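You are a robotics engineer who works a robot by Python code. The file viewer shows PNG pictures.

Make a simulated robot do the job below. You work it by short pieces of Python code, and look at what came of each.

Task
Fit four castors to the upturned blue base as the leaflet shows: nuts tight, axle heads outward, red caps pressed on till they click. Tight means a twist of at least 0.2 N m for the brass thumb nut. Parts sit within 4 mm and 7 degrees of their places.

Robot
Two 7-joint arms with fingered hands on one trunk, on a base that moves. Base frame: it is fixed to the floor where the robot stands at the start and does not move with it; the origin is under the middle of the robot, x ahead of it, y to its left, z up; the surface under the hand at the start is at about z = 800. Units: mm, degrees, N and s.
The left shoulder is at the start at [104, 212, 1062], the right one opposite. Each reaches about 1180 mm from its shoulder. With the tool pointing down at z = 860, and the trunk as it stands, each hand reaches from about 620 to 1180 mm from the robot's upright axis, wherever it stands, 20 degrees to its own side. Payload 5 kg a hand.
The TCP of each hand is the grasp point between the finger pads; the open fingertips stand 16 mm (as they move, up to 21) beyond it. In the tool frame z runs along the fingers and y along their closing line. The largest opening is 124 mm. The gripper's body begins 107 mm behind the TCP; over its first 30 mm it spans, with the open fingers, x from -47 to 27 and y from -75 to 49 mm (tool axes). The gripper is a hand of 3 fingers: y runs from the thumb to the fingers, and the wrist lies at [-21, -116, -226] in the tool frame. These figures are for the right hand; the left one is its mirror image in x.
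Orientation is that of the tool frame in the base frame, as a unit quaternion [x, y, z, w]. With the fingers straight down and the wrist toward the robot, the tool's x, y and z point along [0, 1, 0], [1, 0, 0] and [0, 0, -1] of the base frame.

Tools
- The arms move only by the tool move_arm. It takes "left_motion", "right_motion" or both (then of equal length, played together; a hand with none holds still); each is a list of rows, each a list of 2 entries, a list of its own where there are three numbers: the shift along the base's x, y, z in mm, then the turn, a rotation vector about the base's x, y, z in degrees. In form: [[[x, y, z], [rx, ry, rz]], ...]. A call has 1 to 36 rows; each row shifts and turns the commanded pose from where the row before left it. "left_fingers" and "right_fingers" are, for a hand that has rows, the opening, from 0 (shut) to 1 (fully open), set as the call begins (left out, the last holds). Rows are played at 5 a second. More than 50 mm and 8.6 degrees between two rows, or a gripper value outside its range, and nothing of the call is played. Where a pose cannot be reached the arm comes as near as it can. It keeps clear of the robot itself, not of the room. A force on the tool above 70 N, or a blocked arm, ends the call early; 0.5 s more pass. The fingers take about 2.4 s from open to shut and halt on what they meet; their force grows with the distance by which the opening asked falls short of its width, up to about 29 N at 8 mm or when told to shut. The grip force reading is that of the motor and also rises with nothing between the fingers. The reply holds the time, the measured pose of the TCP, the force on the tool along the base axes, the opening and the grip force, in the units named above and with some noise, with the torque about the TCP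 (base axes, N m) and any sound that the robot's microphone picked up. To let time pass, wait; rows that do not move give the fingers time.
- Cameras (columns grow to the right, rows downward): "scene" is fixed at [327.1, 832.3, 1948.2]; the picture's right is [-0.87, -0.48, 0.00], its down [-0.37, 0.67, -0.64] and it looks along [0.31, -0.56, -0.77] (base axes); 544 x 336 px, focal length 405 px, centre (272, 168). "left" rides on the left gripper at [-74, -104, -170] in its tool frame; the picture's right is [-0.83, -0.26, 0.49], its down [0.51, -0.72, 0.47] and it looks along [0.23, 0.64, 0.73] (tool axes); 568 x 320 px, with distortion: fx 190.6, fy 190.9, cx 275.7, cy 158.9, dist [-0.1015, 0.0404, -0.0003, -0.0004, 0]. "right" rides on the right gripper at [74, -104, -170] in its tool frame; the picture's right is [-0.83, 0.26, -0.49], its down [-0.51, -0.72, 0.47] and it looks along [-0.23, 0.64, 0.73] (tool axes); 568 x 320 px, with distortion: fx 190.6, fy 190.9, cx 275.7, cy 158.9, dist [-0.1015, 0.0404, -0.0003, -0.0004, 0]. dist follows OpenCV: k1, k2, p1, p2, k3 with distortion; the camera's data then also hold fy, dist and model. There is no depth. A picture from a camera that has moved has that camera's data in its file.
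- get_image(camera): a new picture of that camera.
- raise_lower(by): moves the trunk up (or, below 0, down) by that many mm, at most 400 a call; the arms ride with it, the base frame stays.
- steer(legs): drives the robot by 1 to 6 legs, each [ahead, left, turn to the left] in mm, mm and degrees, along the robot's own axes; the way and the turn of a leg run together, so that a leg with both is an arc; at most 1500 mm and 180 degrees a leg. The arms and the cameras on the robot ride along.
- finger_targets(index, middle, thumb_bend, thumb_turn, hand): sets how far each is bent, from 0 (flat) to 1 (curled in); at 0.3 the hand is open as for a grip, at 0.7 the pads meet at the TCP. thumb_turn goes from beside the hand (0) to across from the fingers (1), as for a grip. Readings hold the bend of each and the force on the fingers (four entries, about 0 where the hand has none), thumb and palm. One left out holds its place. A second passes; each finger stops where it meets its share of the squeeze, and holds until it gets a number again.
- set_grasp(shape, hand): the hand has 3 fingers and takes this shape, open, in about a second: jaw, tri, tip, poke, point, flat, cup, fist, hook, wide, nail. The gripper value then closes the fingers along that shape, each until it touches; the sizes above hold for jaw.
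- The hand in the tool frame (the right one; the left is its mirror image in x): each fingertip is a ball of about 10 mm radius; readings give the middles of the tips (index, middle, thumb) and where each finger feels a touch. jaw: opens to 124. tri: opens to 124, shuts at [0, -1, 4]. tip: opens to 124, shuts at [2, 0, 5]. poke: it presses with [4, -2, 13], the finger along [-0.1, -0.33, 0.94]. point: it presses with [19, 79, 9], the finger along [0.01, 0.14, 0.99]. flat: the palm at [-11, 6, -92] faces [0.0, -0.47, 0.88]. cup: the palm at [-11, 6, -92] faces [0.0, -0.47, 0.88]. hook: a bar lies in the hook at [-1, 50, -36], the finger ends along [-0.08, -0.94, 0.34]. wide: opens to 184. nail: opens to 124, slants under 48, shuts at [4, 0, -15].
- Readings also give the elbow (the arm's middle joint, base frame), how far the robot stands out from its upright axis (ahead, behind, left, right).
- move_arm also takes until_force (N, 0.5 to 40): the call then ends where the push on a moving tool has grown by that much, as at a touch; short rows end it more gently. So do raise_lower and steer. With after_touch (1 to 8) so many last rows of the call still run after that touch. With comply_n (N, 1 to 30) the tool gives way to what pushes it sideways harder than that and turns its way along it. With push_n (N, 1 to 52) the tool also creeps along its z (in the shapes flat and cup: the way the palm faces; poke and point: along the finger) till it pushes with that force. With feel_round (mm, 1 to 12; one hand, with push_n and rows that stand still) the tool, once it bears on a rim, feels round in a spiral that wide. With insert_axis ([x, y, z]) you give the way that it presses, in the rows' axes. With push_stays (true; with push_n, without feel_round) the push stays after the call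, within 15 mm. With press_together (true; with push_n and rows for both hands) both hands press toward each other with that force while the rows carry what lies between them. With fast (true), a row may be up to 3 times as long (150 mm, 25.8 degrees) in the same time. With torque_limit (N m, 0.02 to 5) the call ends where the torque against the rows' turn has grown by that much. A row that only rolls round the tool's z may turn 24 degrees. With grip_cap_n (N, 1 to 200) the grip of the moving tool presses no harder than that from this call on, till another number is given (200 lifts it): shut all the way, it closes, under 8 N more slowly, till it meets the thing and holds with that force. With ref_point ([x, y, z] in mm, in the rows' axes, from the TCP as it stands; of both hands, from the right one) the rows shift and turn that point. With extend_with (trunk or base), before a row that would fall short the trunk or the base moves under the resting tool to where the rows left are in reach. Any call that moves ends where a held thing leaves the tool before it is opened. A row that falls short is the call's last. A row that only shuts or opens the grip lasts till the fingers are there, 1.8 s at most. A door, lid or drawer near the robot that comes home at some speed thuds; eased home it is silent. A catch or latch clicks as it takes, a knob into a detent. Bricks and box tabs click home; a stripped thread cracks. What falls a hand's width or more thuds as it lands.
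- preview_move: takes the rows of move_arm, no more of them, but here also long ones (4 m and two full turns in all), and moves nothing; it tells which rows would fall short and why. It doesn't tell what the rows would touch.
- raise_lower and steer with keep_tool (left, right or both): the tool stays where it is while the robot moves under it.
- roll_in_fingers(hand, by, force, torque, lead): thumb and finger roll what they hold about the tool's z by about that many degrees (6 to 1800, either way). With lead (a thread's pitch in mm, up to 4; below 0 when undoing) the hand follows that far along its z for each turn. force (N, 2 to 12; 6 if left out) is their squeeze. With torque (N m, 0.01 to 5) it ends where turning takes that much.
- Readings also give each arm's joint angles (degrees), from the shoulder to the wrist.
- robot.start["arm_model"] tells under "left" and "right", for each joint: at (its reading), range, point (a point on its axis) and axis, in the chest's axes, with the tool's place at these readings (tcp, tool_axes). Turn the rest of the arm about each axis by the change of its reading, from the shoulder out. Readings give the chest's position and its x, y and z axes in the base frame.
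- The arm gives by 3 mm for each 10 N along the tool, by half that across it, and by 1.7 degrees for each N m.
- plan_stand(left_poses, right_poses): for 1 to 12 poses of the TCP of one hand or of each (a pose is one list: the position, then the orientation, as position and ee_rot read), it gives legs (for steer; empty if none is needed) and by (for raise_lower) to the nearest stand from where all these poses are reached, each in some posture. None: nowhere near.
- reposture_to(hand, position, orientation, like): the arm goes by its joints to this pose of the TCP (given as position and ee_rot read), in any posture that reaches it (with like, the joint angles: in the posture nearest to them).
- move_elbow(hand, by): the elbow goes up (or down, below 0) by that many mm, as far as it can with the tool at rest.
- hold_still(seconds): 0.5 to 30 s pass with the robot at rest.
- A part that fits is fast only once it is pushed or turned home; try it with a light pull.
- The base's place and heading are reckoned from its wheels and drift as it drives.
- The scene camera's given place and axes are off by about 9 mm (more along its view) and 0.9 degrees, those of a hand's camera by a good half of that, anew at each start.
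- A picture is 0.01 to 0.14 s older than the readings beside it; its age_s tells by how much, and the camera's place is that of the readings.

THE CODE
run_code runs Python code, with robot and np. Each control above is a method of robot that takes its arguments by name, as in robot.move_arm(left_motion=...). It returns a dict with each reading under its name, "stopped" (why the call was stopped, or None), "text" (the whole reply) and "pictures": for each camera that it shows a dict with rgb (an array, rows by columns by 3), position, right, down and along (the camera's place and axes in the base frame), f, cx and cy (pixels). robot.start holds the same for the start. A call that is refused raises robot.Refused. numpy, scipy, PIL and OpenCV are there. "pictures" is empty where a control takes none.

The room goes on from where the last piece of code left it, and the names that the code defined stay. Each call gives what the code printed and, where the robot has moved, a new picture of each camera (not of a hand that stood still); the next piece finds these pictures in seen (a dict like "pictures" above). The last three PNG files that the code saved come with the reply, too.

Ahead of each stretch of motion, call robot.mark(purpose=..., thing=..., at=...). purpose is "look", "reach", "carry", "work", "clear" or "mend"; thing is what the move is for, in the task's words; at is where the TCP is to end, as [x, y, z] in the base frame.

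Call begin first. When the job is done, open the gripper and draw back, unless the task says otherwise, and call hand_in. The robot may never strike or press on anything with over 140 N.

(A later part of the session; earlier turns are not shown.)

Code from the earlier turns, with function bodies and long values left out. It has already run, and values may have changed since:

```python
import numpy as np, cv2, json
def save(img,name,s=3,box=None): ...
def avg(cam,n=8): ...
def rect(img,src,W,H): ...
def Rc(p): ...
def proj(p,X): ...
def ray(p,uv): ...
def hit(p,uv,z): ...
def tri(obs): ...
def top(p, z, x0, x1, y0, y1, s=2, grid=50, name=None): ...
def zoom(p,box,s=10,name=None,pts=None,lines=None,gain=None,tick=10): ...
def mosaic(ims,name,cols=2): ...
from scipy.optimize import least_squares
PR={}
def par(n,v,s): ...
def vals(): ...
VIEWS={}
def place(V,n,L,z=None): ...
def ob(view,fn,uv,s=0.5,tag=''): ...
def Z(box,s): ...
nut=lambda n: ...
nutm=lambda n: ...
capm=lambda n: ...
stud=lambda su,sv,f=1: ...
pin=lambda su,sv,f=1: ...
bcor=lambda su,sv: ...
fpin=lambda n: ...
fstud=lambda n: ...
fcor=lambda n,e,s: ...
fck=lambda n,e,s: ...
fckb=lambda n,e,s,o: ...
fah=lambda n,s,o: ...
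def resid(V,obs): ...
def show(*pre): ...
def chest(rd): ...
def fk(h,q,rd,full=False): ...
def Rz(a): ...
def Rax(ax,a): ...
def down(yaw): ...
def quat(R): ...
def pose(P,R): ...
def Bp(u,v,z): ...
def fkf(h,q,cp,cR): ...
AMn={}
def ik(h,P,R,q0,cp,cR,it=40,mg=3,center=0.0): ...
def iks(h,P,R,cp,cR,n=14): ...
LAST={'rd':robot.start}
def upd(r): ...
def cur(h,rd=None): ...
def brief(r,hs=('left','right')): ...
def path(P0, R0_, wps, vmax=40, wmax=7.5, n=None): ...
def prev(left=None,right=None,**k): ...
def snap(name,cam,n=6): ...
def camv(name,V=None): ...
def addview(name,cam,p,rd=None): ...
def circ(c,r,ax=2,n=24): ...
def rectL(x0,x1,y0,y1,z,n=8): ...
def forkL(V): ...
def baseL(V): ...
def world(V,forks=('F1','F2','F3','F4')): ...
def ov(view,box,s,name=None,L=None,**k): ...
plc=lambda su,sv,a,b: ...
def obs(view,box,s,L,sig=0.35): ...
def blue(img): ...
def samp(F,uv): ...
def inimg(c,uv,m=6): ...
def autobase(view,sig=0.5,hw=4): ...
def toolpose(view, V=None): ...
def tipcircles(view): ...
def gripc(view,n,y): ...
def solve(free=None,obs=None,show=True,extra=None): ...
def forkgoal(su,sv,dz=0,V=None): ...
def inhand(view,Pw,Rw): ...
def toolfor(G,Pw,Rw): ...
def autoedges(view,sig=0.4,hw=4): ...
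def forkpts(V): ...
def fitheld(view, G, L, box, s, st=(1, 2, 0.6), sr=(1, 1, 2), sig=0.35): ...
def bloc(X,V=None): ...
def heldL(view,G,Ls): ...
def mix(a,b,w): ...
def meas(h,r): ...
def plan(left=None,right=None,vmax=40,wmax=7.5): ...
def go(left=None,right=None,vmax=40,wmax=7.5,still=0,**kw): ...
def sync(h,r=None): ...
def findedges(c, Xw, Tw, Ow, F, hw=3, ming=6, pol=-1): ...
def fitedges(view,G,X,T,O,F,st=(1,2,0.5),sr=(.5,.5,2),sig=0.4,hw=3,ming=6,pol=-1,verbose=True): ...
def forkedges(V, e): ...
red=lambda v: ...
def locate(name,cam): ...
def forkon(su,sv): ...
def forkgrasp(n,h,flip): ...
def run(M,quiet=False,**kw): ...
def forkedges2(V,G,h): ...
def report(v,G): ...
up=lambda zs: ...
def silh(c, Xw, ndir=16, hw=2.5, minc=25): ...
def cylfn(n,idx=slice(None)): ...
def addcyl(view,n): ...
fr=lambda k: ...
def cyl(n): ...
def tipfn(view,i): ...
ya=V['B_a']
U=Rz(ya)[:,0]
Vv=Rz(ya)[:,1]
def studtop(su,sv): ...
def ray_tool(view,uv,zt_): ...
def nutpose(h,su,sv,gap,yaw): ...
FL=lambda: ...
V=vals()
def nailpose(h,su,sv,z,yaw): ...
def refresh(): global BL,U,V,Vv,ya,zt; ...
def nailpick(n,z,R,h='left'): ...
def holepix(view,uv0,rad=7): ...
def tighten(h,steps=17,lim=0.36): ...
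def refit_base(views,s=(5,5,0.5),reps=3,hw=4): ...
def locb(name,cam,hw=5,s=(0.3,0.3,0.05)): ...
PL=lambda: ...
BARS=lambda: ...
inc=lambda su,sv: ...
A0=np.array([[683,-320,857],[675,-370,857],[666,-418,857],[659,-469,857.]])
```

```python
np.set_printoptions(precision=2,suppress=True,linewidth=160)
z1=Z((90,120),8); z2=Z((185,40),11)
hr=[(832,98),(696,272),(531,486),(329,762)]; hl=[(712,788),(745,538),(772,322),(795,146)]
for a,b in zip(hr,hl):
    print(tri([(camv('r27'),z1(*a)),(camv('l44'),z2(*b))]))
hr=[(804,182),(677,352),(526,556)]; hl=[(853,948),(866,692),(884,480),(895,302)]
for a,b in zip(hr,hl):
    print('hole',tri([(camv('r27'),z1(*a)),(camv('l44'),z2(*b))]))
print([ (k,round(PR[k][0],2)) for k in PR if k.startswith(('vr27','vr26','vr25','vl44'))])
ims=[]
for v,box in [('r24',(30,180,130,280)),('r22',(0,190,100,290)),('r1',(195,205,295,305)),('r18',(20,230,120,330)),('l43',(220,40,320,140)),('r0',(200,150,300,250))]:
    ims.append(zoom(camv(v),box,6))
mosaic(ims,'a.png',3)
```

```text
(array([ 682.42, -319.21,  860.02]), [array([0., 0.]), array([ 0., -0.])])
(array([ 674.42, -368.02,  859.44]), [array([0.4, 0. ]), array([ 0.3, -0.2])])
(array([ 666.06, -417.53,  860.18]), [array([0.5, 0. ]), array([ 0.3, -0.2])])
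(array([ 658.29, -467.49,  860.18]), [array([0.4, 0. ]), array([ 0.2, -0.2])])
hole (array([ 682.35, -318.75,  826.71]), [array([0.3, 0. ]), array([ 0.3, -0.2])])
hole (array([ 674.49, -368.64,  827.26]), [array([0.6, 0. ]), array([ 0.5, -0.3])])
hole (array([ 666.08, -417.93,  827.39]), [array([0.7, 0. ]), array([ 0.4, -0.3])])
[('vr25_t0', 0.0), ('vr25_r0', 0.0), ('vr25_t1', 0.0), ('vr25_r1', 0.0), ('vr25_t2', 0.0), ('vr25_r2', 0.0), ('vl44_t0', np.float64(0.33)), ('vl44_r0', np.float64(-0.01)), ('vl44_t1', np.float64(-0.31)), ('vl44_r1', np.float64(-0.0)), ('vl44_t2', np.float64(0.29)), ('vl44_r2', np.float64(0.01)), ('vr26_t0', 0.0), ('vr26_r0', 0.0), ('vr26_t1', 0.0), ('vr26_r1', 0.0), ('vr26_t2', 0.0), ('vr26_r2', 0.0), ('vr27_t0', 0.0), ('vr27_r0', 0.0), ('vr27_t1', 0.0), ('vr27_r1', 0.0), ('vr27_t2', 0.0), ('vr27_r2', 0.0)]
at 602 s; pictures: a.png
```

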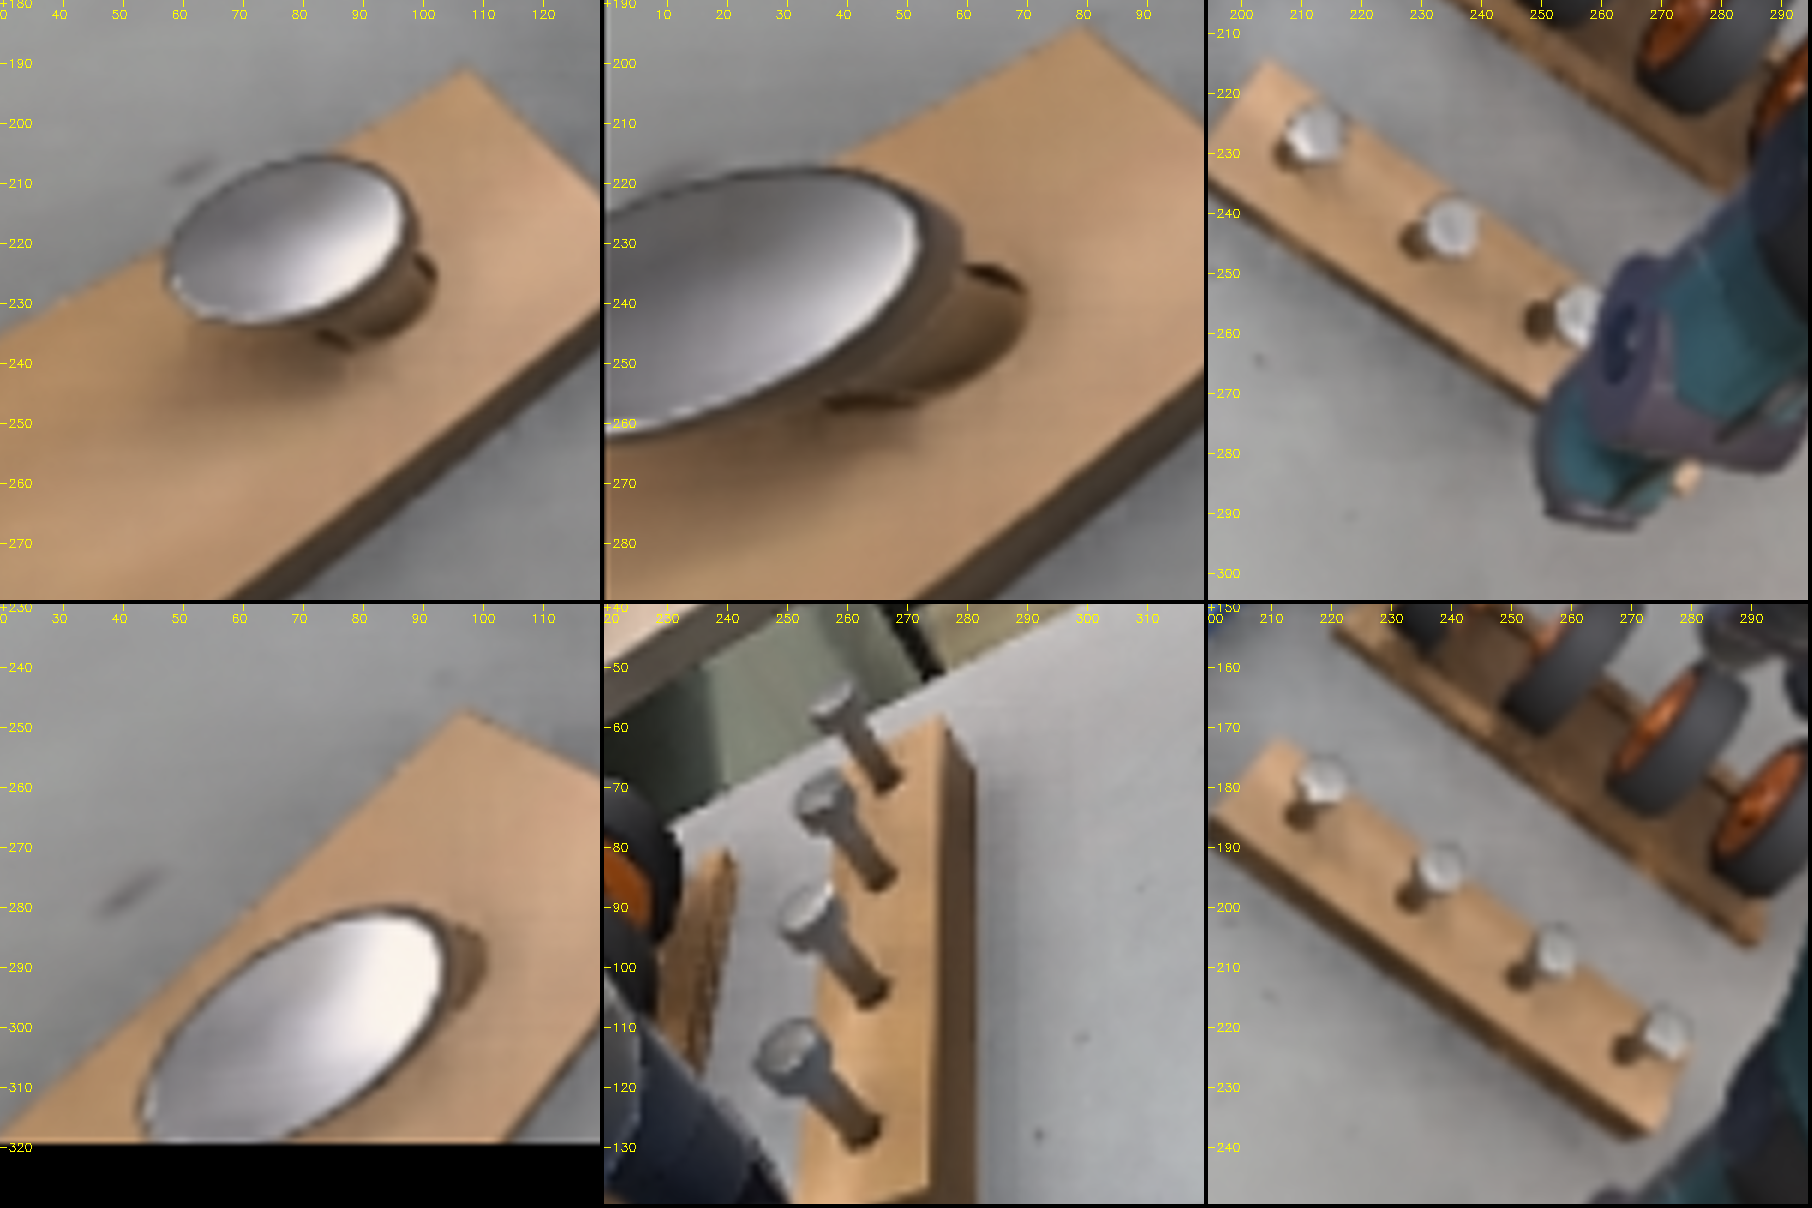

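```python
AX=np.array([[682.4,-319.0],[674.4,-368.3],[666.1,-417.7],[658.3,-467.4]])
def axleL(x,y,top=860,hr=9,ht=6,sr=4,bz=827):
    return [circ([x,y,top],hr),circ([x,y,top-ht],hr),circ([x,y,bz],sr)]
L=sum([axleL(*a) for a in AX],[])
ims=[ov('r24',(45,190,115,260),9,L=L),ov('r22',(0,200,70,270),9,L=L),ov('l44',(225,70,295,140),9,L=L),ov('r27',(110,165,180,235),9,L=L)]
mosaic(ims,'a.png',2)
W0=np.array([[811,-317,845],[801,-375,845],[791,-432,845],[781,-490,845.]])
for v in VIEWS:
    c=camv(v); u=proj(c,W0); H,W=c['rgb'].shape[:2]
    if v[0]=='r' and ((u[:,0]>0)&(u[:,0]<W)&(u[:,1]>0)&(u[:,1]<H)).any():
        print(v,np.round(c['position']),np.round(u).tolist())
mosaic([zoom(camv(v),(0,0,568,320),1,tick=50) for v in ['r0','r1','r5','r6','r7','r14','r18','r22','r23','r24','r3','r4']],'b.png',3)
```

```text
r0 [ 494. -302. 1219.] [[239.0, 140.0], [258.0, 155.0], [275.0, 169.0], [292.0, 182.0]]
r1 [ 585. -272. 1218.] [[236.0, 174.0], [257.0, 190.0], [276.0, 205.0], [295.0, 219.0]]
r2 [1012. -222. 1132.] [[300.0, 353.0], [325.0, 321.0], [344.0, 297.0], [360.0, 277.0]]
r3 [1017. -221. 1020.] [[382.0, 411.0], [400.0, 347.0], [414.0, 309.0], [424.0, 281.0]]
r4 [1016. -222. 1022.] [[379.0, 407.0], [397.0, 345.0], [411.0, 307.0], [422.0, 280.0]]
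r5 [ 766. -303. 1128.] [[189.0, 296.0], [154.0, 371.0], [41.0, 593.0], [-998.0, 2631.0]]
r6 [ 767. -296. 1072.] [[198.0, 303.0], [152.0, 408.0], [-122.0, 995.0], [-6791.0, 15526.0]]
r7 [ 767. -295. 1052.] [[203.0, 307.0], [149.0, 432.0], [-308.0, 1460.0], [-20979.0, 48906.0]]
r9 [ 766. -294. 1052.] [[202.0, 308.0], [148.0, 436.0], [-336.0, 1527.0], [-23501.0, 54811.0]]
r23 [ 685. -118.  982.] [[383.0, 263.0], [415.0, 297.0], [451.0, 336.0], [501.0, 389.0]]
r24 [ 743. -325. 1028.] [[233.0, 307.0], [165.0, 425.0], [-580.0, 1864.0], [-177154.0, 315812.0]]
r25 [ 706. -522. 1133.] [[259.0, 163.0], [249.0, 188.0], [237.0, 219.0], [222.0, 258.0]]
r26 [ 706. -522. 1133.] [[259.0, 162.0], [249.0, 188.0], [237.0, 218.0], [221.0, 257.0]]
r27 [ 706. -522. 1133.] [[259.0, 162.0], [249.0, 188.0], [237.0, 218.0], [221.0, 257.0]]
at 602 s; pictures: a.png, b.png
```

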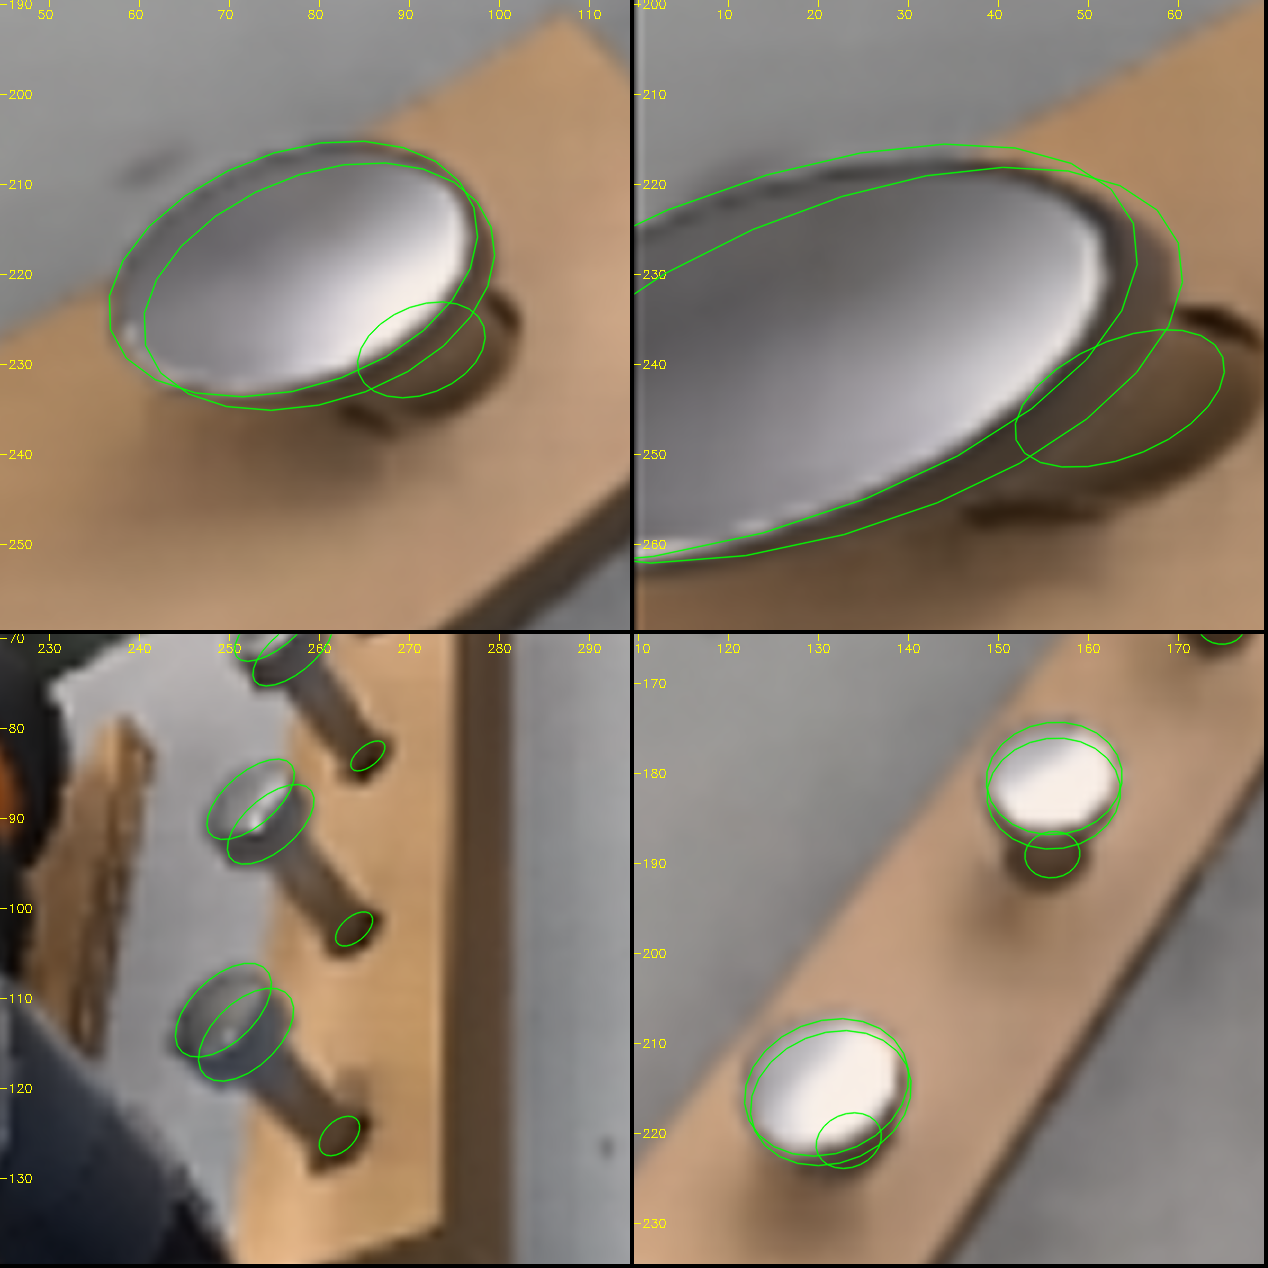

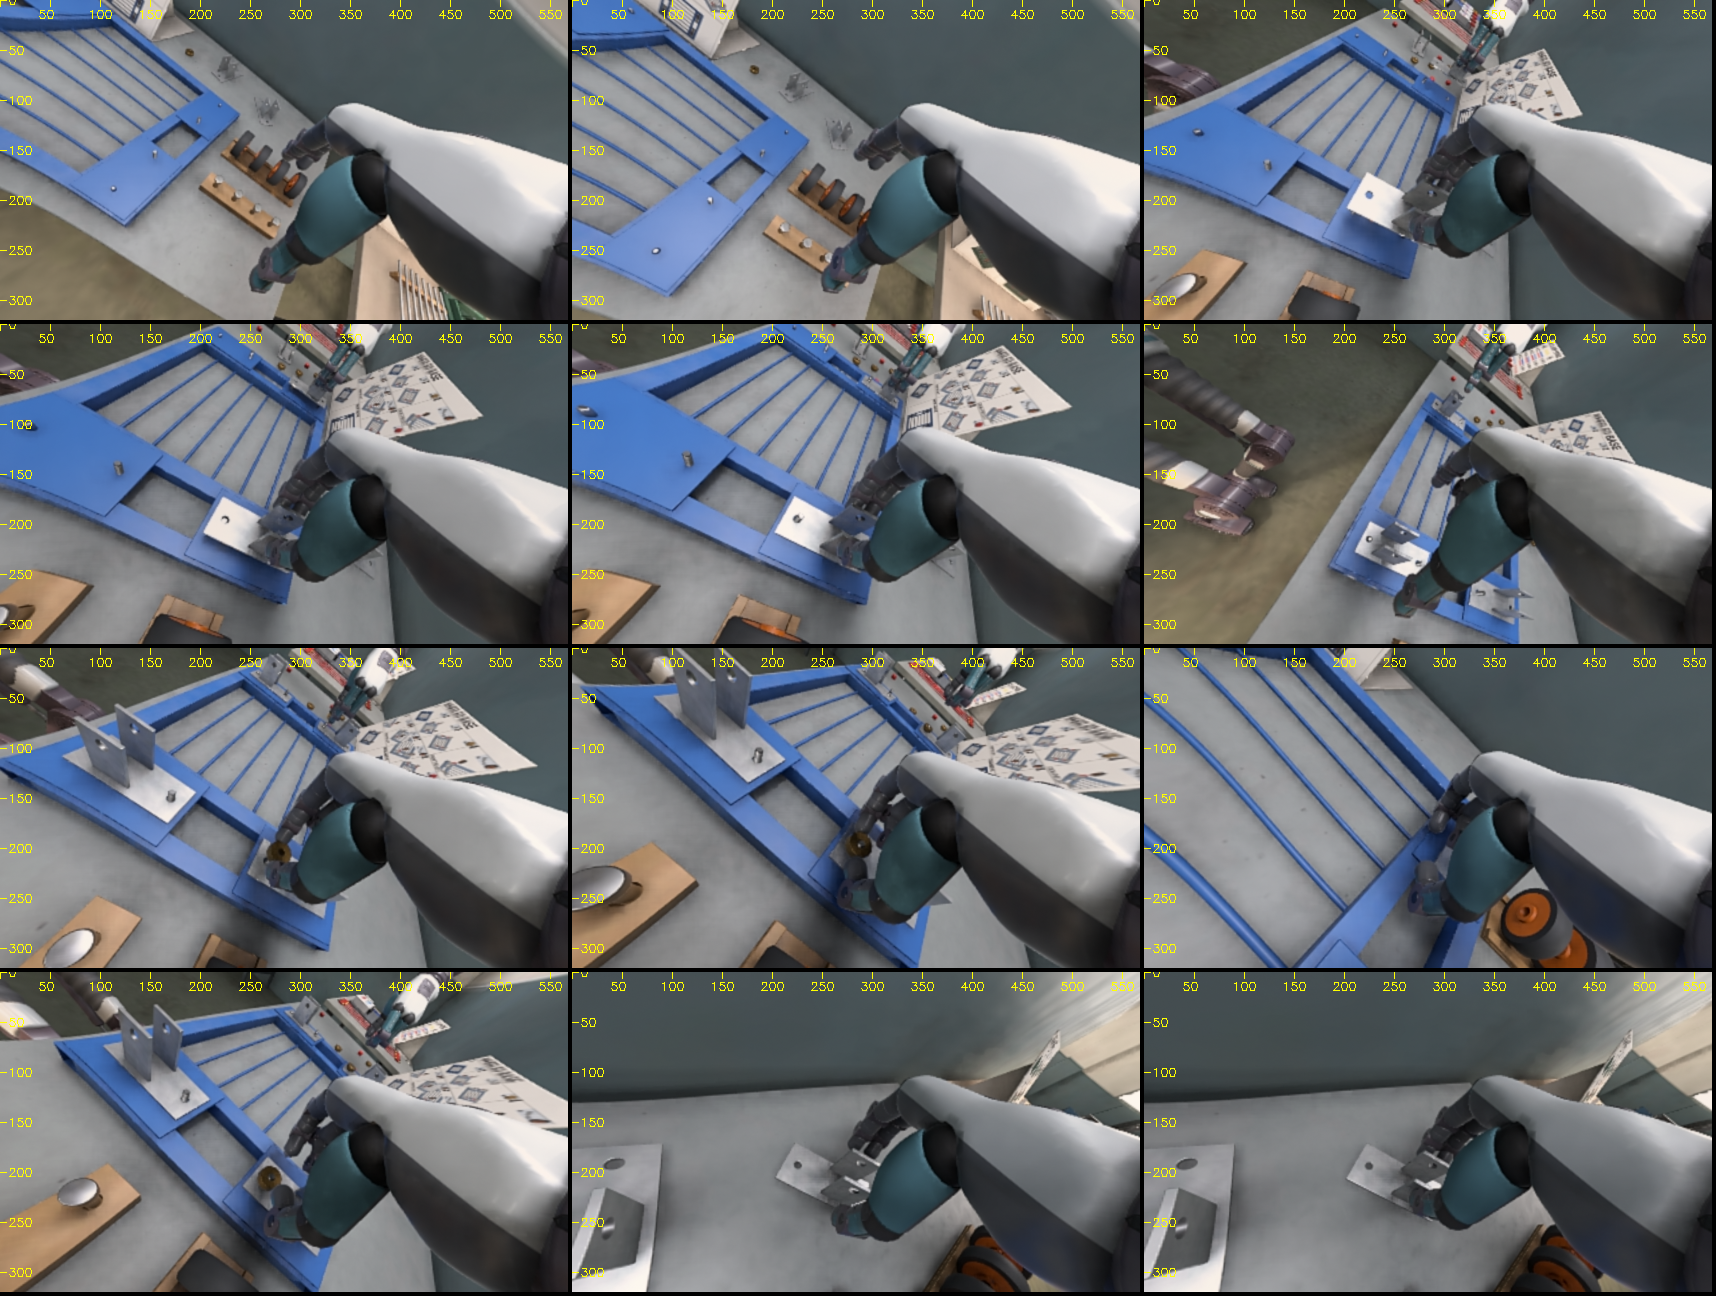

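```python
zoom(camv('r23'),(340,225,460,320),11,'a.png',gain=1)
zoom(camv('r1'),(210,150,310,240),11,'b.png',gain=1)
zoom(camv('r27'),(180,140,285,290),8,'c.png',gain=1)
```

```text
at 602 s; pictures: a.png, b.png, c.png
```

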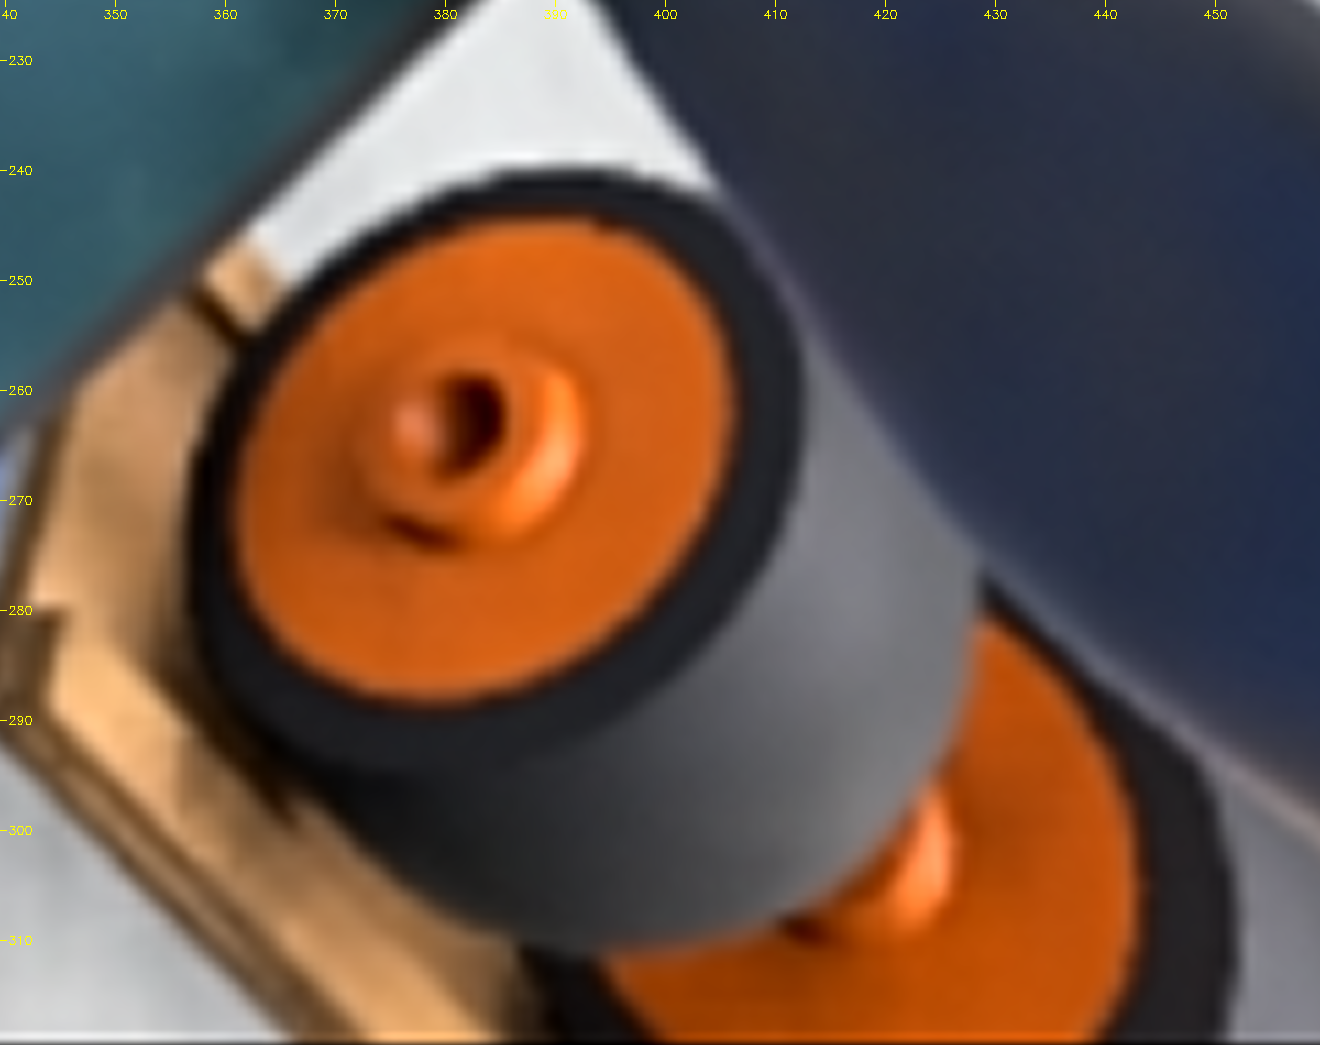

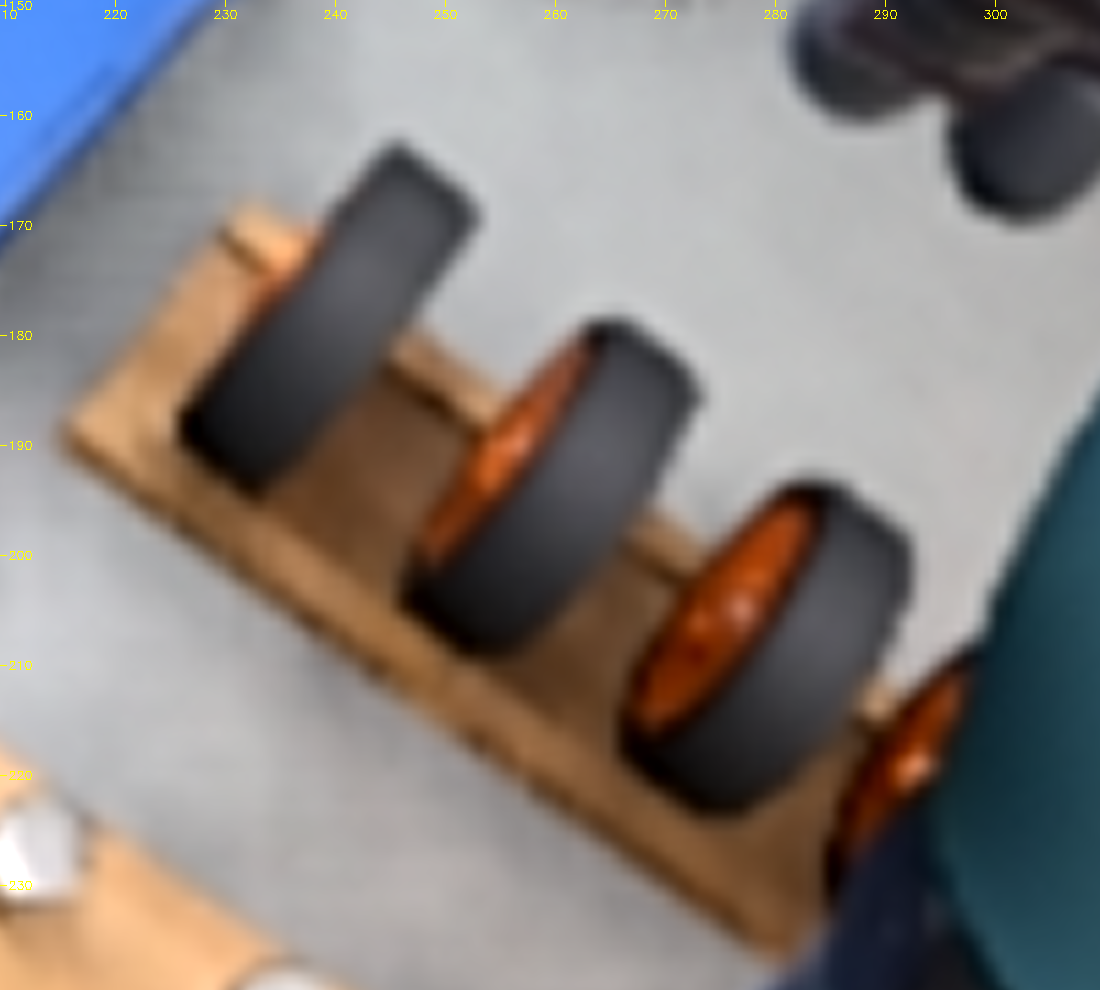

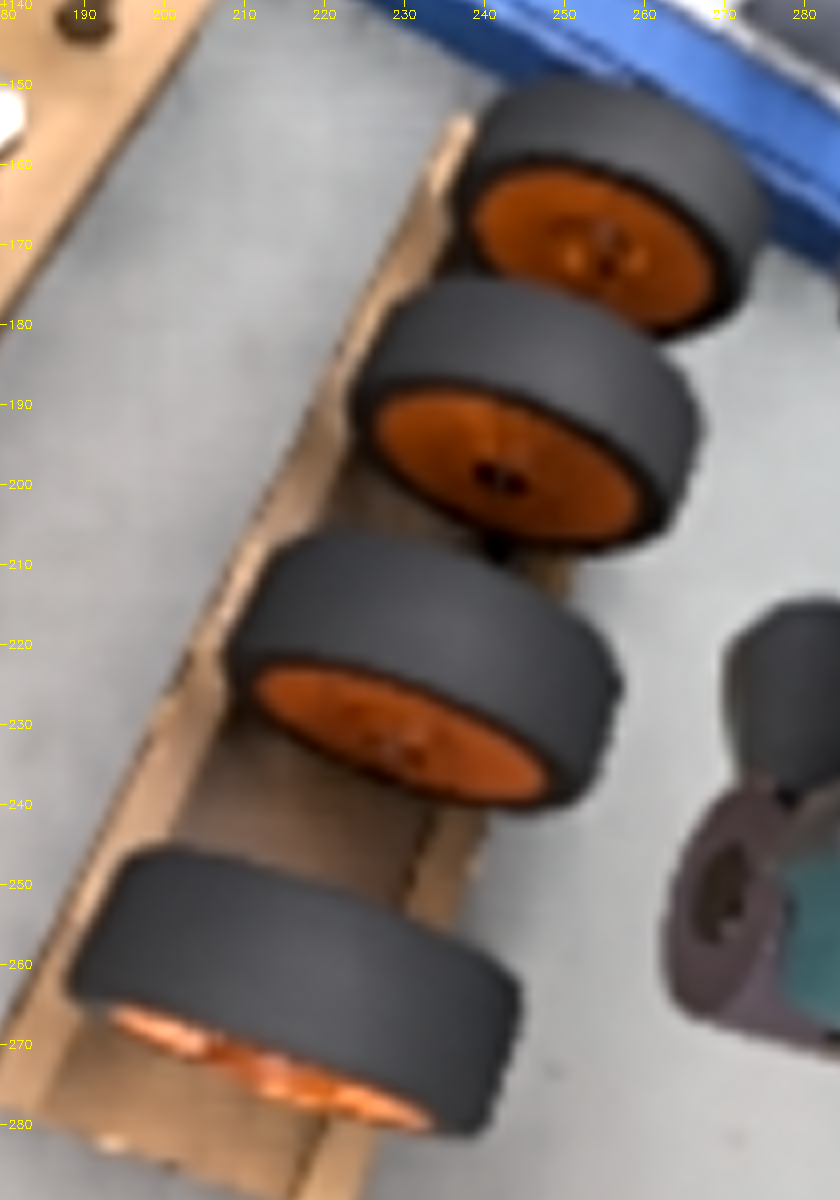

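```python
def cdist(c,curve,uv):
    q=proj(c,curve); a=q[:-1]; d=q[1:]-a; uv=np.atleast_2d(uv)
    w=uv[:,None]-a[None]; t=np.clip((w*d).sum(-1)/np.maximum((d*d).sum(-1),1e-9),0,1); e=w-t[...,None]*d; n=np.linalg.norm(e,axis=-1); i=n.argmin(1); k=np.arange(len(uv))
    sg=np.sign(d[i,0]*e[k,i,1]-d[i,1]*e[k,i,0]); return n[k,i]*sg
def wc(Pw,Rw,r,y,n=90): return Pw+circ([0,y,0],r,1,n)@Rw.T
z23=Z((340,225),11); z1_=Z((210,150),11); z27=Z((180,140),8)
WO=[('r23',0,'o',1,[z23(*p) for p in [(232,520),(252,420),(330,305),(430,240),(540,215),(650,245),(720,330),(738,410),(705,520),(620,630),(510,695),(420,708),(320,680),(255,610)]]),
('r23',0,'t',1,[z23(*p) for p in [(186,540),(205,410),(290,285),(400,205),(560,165),(690,185),(803,360),(790,500),(720,625),(600,730),(480,772)]]),
('r23',0,'t',-1,[z23(*p) for p in [(980,600),(962,710),(900,825),(800,912),(700,946),(600,955),(500,935)]]),
('r23',0,'h',1,[z23(*p) for p in [(470,372),(506,410),(490,455),(445,478)]]),
('r23',1,'o',1,[z23(*p) for p in [(990,612),(1080,700),(1130,810),(1138,930),(1100,1030),(605,965),(650,1025)]]),
('r23',1,'t',1,[z23(*p) for p in [(1215,810),(1235,930),(1228,1030)]]),
('r27',0,'o',-1,[z27(*p) for p in [(472,218),(495,180),(560,166),(630,185),(690,230),(715,280),(690,316),(500,262)]]),
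('r27',0,'t',1,[z27(*p) for p in [(530,80),(600,73),(680,100),(740,155)]]),
('r27',1,'o',-1,[z27(*p) for p in [(374,425),(400,393),(460,388),(540,412),(610,462),(637,510),(605,537),(540,534),(460,507),(400,468)]]),
('r27',1,'t',1,[z27(*p) for p in [(450,277),(520,278),(600,312),(670,365)]]),
('r27',2,'o',-1,[z27(*p) for p in [(255,685),(290,664),(360,670),(450,705),(520,750),(548,782),(510,800),(440,792),(350,762),(285,720)]]),
('r27',2,'t',1,[z27(*p) for p in [(350,527),(440,545),(540,592),(605,650)]]),
('r27',3,'t',1,[z27(*p) for p in [(190,846),(280,868),(380,900),(480,950)]]),
('r27',3,'o',-1,[z27(*p) for p in [(112,1010),(200,1025),(300,1060),(390,1100),(432,1125),(330,1112)]]),
('r1',0,'t',-1,[z1_(*p) for p in [(478,220),(420,310),(340,420),(265,490)]]),
('r1',0,'t',1,[z1_(*p) for p in [(392,142),(345,195),(225,355),(180,425)]]),
('r1',1,'t',-1,[z1_(*p) for p in [(702,395),(668,480),(600,575),(530,645),(485,656)]]),
('r1',1,'t',1,[z1_(*p) for p in [(600,318),(402,590)]]),
('r1',2,'t',-1,[z1_(*p) for p in [(912,570),(888,660),(830,745),(760,805),(715,815)]]),
('r1',2,'o',1,[z1_(*p) for p in [(812,505),(790,580),(720,675),(655,730),(636,700),(680,620),(750,535)]]),
('l44',3,'o',1,[z2(*p) for p in [(172,465),(220,410),(300,390),(390,422),(450,495),(467,560)]]),
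('l44',3,'t',-1,[z2(*p) for p in [(200,315),(290,283),(400,305),(480,370),(520,460)]]),
('l44',2,'t',-1,[z2(*p) for p in [(130,505),(220,480),(330,497),(420,560),(465,640)]]),
]
VW=['r23','r27','r1','l44']; CW_={v:camv(v) for v in VW}
def wf(x):
    Rw_,Hw,Ro,Ho,Hb,zc=x[12:18]; r=[]
    for v,i,k,s,uv in WO:
        Pw=np.r_[x[3*i:3*i+2],zc]+x[18+3*VW.index(v):21+3*VW.index(v)]; Rm=Rz(x[3*i+2])
        rr,yy={'o':(Ro,Ho),'t':(Rw_,Hw),'h':(5.5,Hb)}[k]
        r.append(cdist(CW_[v],wc(Pw,Rm,rr,s*yy),np.array(uv))/0.35)
    return np.r_[np.concatenate(r),x[18:]/0.7,(x[2:12:3]+10)/2,(Ho-Hw-0.3)/0.3]
x0=np.r_[811,-317,-10,801,-375,-10,791,-432,-10,781,-490,-10,37.5,12,30,12,15,843,np.zeros(12)]
o=least_squares(wf,x0,loss='soft_l1',f_scale=2); print(o.x[:12].reshape(4,3),o.x[12:18],o.x[18:],np.sqrt(np.mean(o.fun**2))); print(np.sqrt(np.diag(np.linalg.inv(o.jac.T@o.jac))))
WH=[(np.r_[o.x[3*i:3*i+2],o.x[17]],Rz(o.x[3*i+2])) for i in range(4)]; WR,WHw,WRo,WHo,WHb=o.x[12:17]
def wheelL(Pw,Rw): return [wc(Pw,Rw,r,s*y,48) for s in(-1,1) for r,y in((WR,WHw),(WRo,WHo),(5.5,WHb),(11,WHb))]
L=sum([wheelL(*w) for w in WH],[])
mosaic([ov('r23',(340,225,460,320),7,L=L,gain=1),ov('r27',(180,140,285,290),5,L=L,gain=1),ov('r1',(210,150,310,240),7,L=L,gain=1),ov('r0',(210,120,310,210),7,L=L,gain=1)],'a.png')
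```

```text
[[ 805.9  -327.12   -9.18]
 [ 796.61 -384.5   -10.37]
 [ 787.5  -441.94  -10.66]
 [ 777.84 -499.13  -10.51]] [ 35.52  11.92  28.63  11.67  13.35 844.13] [ 0.18  0.17  0.58 -0.49 -0.24 -0.36 -0.36 -0.31 -0.14  0.71  0.38 -0.05] 0.9061707552098199
[0.54 0.48 0.28 0.53 0.52 0.49 0.56 0.55 0.45 0.62 0.63 0.48 0.18 0.1  0.12 0.15 0.36 0.61 0.47 0.61 0.51 0.47 0.62 0.58 0.51 0.47 0.61 0.56 0.68 0.5 ]
at 602 s; pictures: a.png
```

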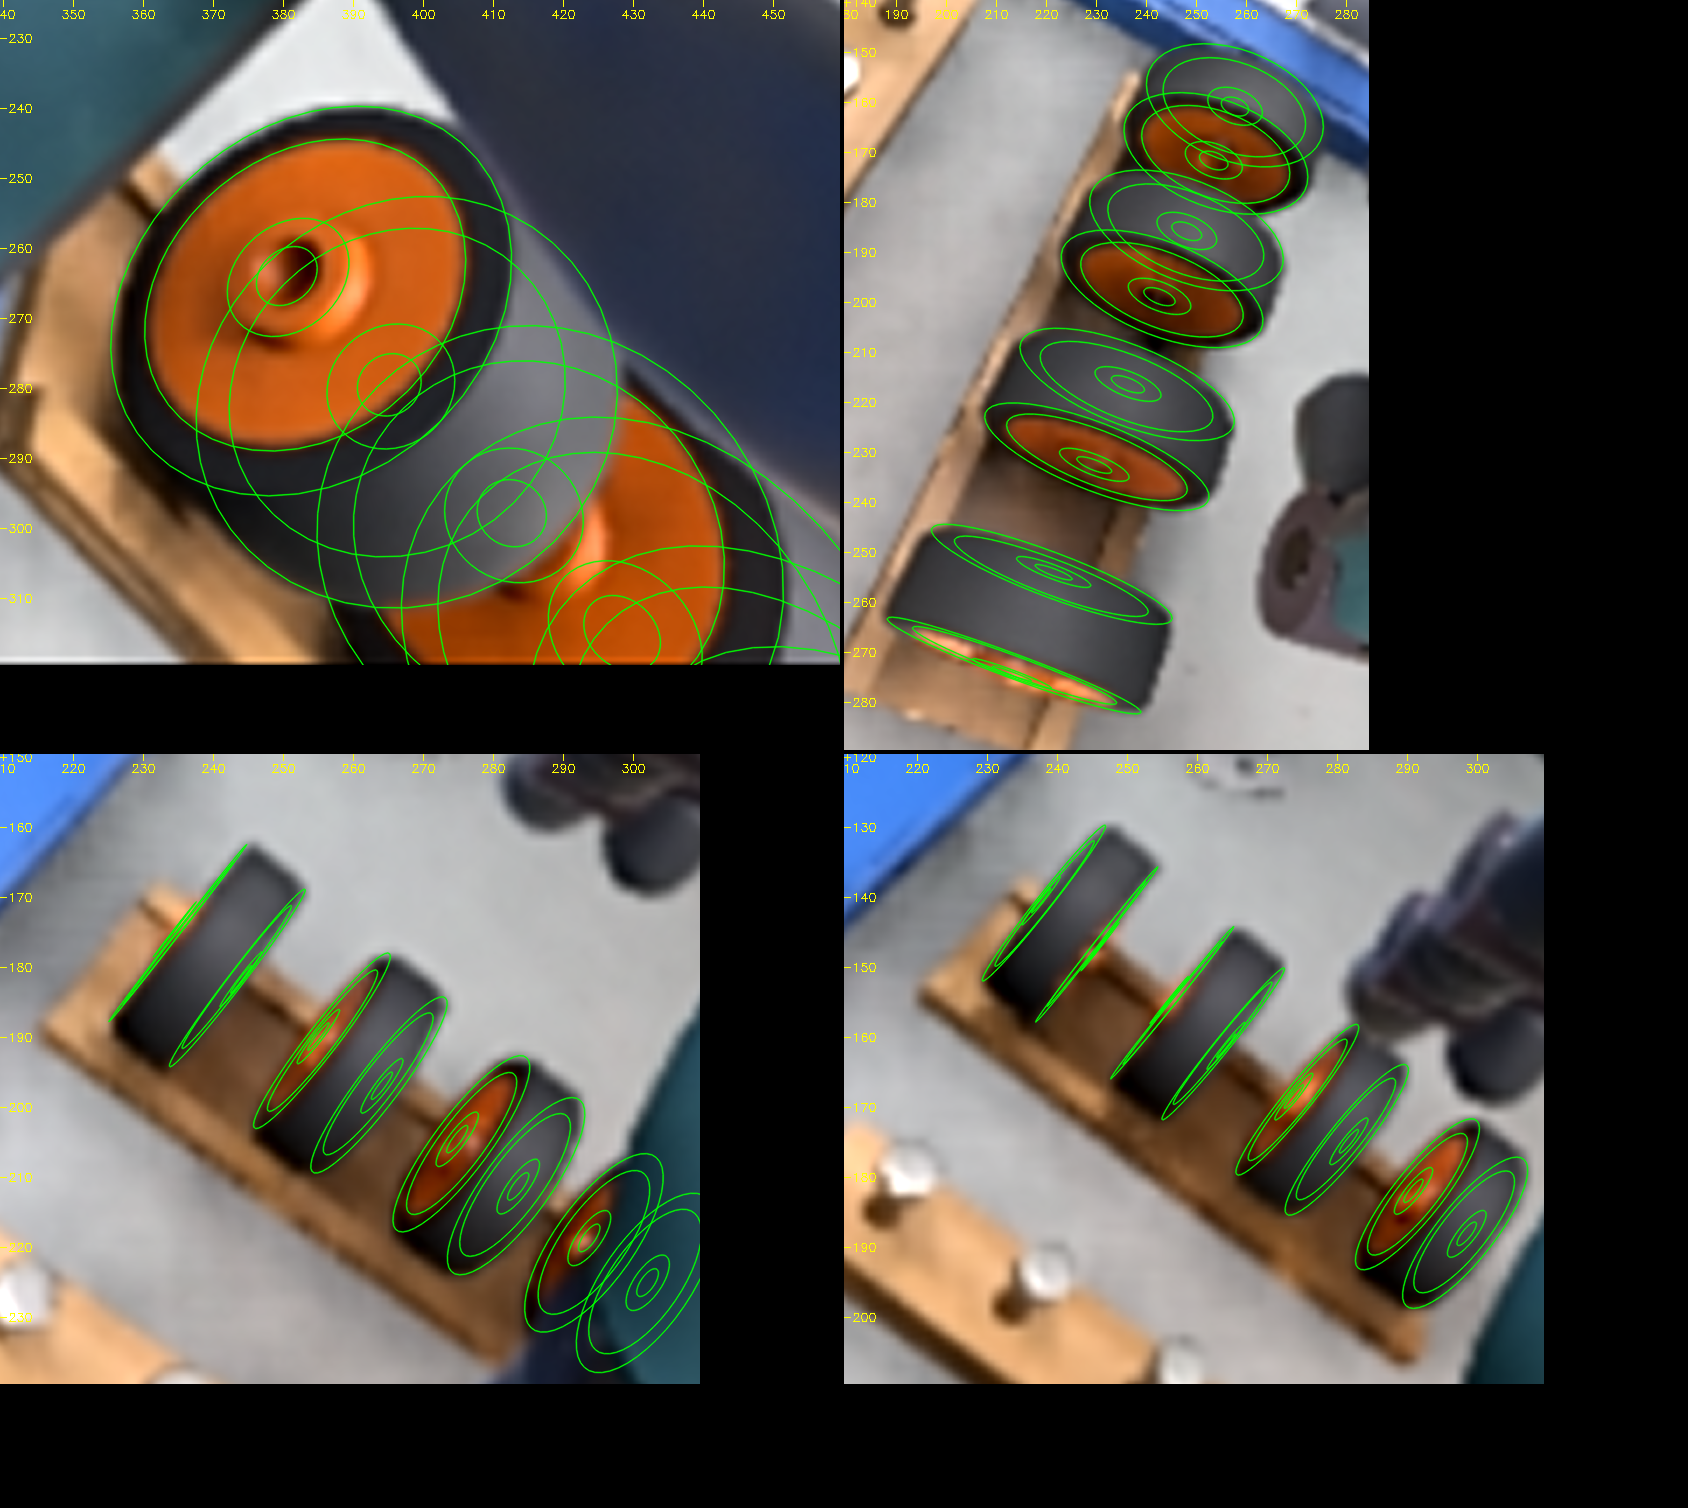

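```python
WH=[(np.r_[w[0][:2],844.1],Rz(-9.6)) for w in WH]
ZU=np.array([0,0,1.])
def axc(su,sv): return forkgoal(su,sv,V['AH'])[0]
def horiz(zdir,phi):
    y=np.cos(np.radians(phi))*U-np.sin(np.radians(phi))*ZU; z=np.array(zdir,float); return np.c_[np.cross(y,z),y,z]
rd=LAST['rd']; cp,cR=chest(rd)
print(AMn['left']['lo'],AMn['left']['hi'],AMn['right']['lo'],AMn['right']['hi']); print(rd['left_joint angles'],rd['right_joint angles'])
def show(h,P,R,tag,n=24):
    S=iks(h,P,R,cp,cR,n); m=AMn[h]
    S=[(min((q-m['lo']).min(),(m['hi']-q).min()),q,p) for q,p in S if q[5]<0] 
    S.sort(key=lambda s:-s[0])
    print(tag,h,len(S),*[f"mg {s[0]:.0f} q {np.round(s[1])} elb {np.round(s[2][3])} wr {np.round(s[2][5])}" for s in S[:1]], 'elbz',(round(min(s[2][3][2] for s in S)),round(max(s[2][3][2] for s in S))) if S else None)
for nm,su,sv in (('LF',1,1),('RF',1,-1),('LN',-1,1),('RN',-1,-1)):
    hA='left' if sv>0 else 'right'; hW='right' if sv>0 else 'left'
    show(hW,axc(su,sv)+[0,0,4],down(ya),nm+' wheel')
    for phi in (20,45,70,90):
        show(hA,axc(su,sv)+sv*Vv*60,horiz(-sv*Vv,phi),nm+f' axle {phi}')
    for phi in (20,45,70,90):
        show(hW,axc(su,sv)-sv*Vv*25,horiz(sv*Vv,phi),nm+f' cap {phi}')
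```

```text
[ -66.  -23. -147.    2. -164. -115. -172.] [170. 147. 147. 144. 164. 115. 172.] [ -66.  -23. -147.    2. -164. -115. -172.] [170. 147. 147. 144. 164. 115. 172.]
[119.5, 15.7, -83.6, 100.9, 102.1, -62.7, -30.7] [103.8, 66.6, -42.3, 85.4, 111.6, -97.1, -57.3]
LF wheel right 12 mg 26 q [129.   9. -89.  84.  55. -89.  85.] elb [ 670. -223. 1092.] wr [ 816.  195. 1109.] elbz (812, 1350)
LF axle 20 left 12 mg 46 q [ 72.  34. -10.  81. 103. -69.  45.] elb [449. 502. 762.] wr [871. 497. 899.] elbz (724, 1199)
LF axle 45 left 11 mg 47 q [ 84.  47. -35.  80. 114. -68.  67.] elb [462. 577. 862.] wr [889. 494. 946.] elbz (749, 1184)
LF axle 70 left 9 mg 32 q [ 92.  45. -40.  74. 112. -83.  88.] elb [498. 563. 891.] wr [925. 486. 981.] elbz (783, 1187)
LF axle 90 left 9 mg 30 q [115.  48. -78.  66. 134. -84.  93.] elb [ 531.  574. 1006.] wr [963. 480. 995.] elbz (866, 1212)
LF cap 20 right 13 mg 41 q [ 80.  25. -49. 103.  32. -35. 123.] elb [ 512. -358.  759.] wr [776. -30. 899.] elbz (660, 1085)
LF cap 45 right 15 mg 41 q [ 80.  21. -42. 103.  48. -53. 129.] elb [ 524. -332.  759.] wr [794. -34. 946.] elbz (682, 1180)
LF cap 70 right 10 mg 34 q [ 82.  17. -37.  98.  61. -69. 138.] elb [ 544. -301.  767.] wr [831. -40. 981.] elbz (705, 1227)
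LF cap 90 right 8 mg 27 q [ 82.  10. -28.  91.  67. -84. 145.] elb [ 551. -247.  759.] wr [869. -47. 995.] elbz (728, 1245)
RF wheel left 13 mg 27 q [ 142.    4. -103.   90.   67.  -71.   83.] elb [ 657.  241. 1185.] wr [ 748. -186. 1109.] elbz (801, 1347)
RF axle 20 right 14 mg 38 q [ 48.  63. -12. 106. 117. -31.  53.] elb [ 268. -607.  860.] wr [ 693. -488.  899.] elbz (648, 1190)
RF axle 45 right 12 mg 39 q [ 52.  54.  -3. 105.  98. -58.  87.] elb [ 298. -570.  809.] wr [ 712. -491.  946.] elbz (668, 1181)
RF axle 70 right 9 mg 44 q [ 65.  63. -20. 100. 110. -65. 105.] elb [ 329. -605.  889.] wr [ 749. -498.  981.] elbz (699, 1168)
RF axle 90 right 9 mg 42 q [ 80.  66. -38.  94. 120. -73. 115.] elb [ 360. -611.  936.] wr [ 786. -505.  995.] elbz (909, 1314)
RF cap 20 left 10 mg 45 q [ 88.  23. -59.  99.  64. -28.  98.] elb [553. 402. 799.] wr [788.  40. 899.] elbz (675, 1082)
RF cap 45 left 7 mg 46 q [ 96.  24. -64.  98.  75. -40. 115.] elb [585. 409. 855.] wr [807.  37. 946.] elbz (691, 1125)
RF cap 70 left 10 mg 49 q [121.  26. -93.  92. 114. -34. 120.] elb [ 635.  418. 1024.] wr [844.  30. 981.] elbz (723, 1229)
RF cap 90 left 9 mg 37 q [ 98.  16. -56.  85.  96. -71. 135.] elb [610. 349. 864.] wr [881.  24. 995.] elbz (769, 1261)
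LN wheel right 6 mg 10 q [ 133.    6.  -90.  113.   62. -105.  114.] elb [ 670. -193. 1118.] wr [ 570.  239. 1109.] elbz (1064, 1346)
LN axle 20 left 8 mg 29 q [ 34.  49.  11. 115. 115. -61.  49.] elb [209. 606. 760.] wr [624. 541. 899.] elbz (629, 1257)
LN axle 45 left 13 mg 29 q [ 38.  69.  -2. 115. 123. -57.  68.] elb [229. 686. 896.] wr [643. 538. 946.] elbz (646, 1325)
LN axle 70 left 14 mg 32 q [ 65.  78. -31. 112. 130. -65.  86.] elb [272. 705. 980.] wr [680. 531. 981.] elbz (704, 1351)
LN axle 90 left 9 mg 30 q [ 93.  77. -60. 107. 134. -75. 100.] elb [ 312.  701. 1010.] wr [718. 525. 995.] elbz (756, 1218)
LN cap 20 right 13 mg 10 q [ 65.  25. -55. 134.   4. -54. 141.] elb [ 420. -360.  688.] wr [530.  14. 899.] elbz (596, 1231)
LN cap 45 right 13 mg 10 q [ 54.   8. -36. 134.  24. -76. 130.] elb [ 358. -226.  623.] wr [548.  10. 946.] elbz (621, 1156)
LN cap 70 right 15 mg 12 q [ 55.  -1. -28. 132.  36. -95. 142.] elb [ 372. -157.  627.] wr [585.   4. 981.] elbz (624, 1311)
LN cap 90 right 10 mg 17 q [ 141.   33. -116.  127.   57.  -19. -142.] elb [ 603. -415. 1156.] wr [623.  -3. 995.] elbz (641, 1156)
RN wheel left 7 mg 20 q [138.   7. -93. 124.  63. -93. 107.] elb [ 662.  268. 1162.] wr [ 502. -141. 1109.] elbz (1011, 1363)
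RN axle 20 right 13 mg 7 q [  95.  104.  -92.  137. -133.  -17.  -54.] elb [ 123. -655. 1114.] wr [ 447. -443.  899.] elbz (604, 1274)
RN axle 45 right 12 mg 6 q [  34.  120.  -39.  138. -120.  -26.  -37.] elb [ 233. -609. 1286.] wr [ 466. -447.  946.] elbz (602, 1383)
RN axle 70 right 18 mg 9 q [ 30.  34.  32. 135.  95. -96. 118.] elb [ 175. -463.  682.] wr [ 503. -453.  981.] elbz (635, 1329)
RN axle 90 right 15 mg 14 q [ 21.  56.  26. 130. 110. -82. 130.] elb [ 155. -588.  818.] wr [ 540. -460.  995.] elbz (669, 1352)
RN cap 20 left 16 mg 9 q [ 73.  35. -60. 135.  28. -38. 130.] elb [444. 489. 747.] wr [542.  84. 899.] elbz (595, 1146)
RN cap 45 left 9 mg 9 q [ 73.  30. -53. 135.  48. -56. 136.] elb [458. 457. 736.] wr [561.  81. 946.] elbz (628, 1186)
RN cap 70 left 14 mg 13 q [ 94.  36. -68. 131.  69. -52. 156.] elb [538. 496. 860.] wr [598.  74. 981.] elbz (628, 1296)
RN cap 90 left 8 mg 18 q [ 135.   35. -110.  126.  108.  -23.  154.] elb [ 598.  491. 1118.] wr [635.  67. 995.] elbz (643, 1273)
at 602 s; pictures: none, as the robot has not moved
```

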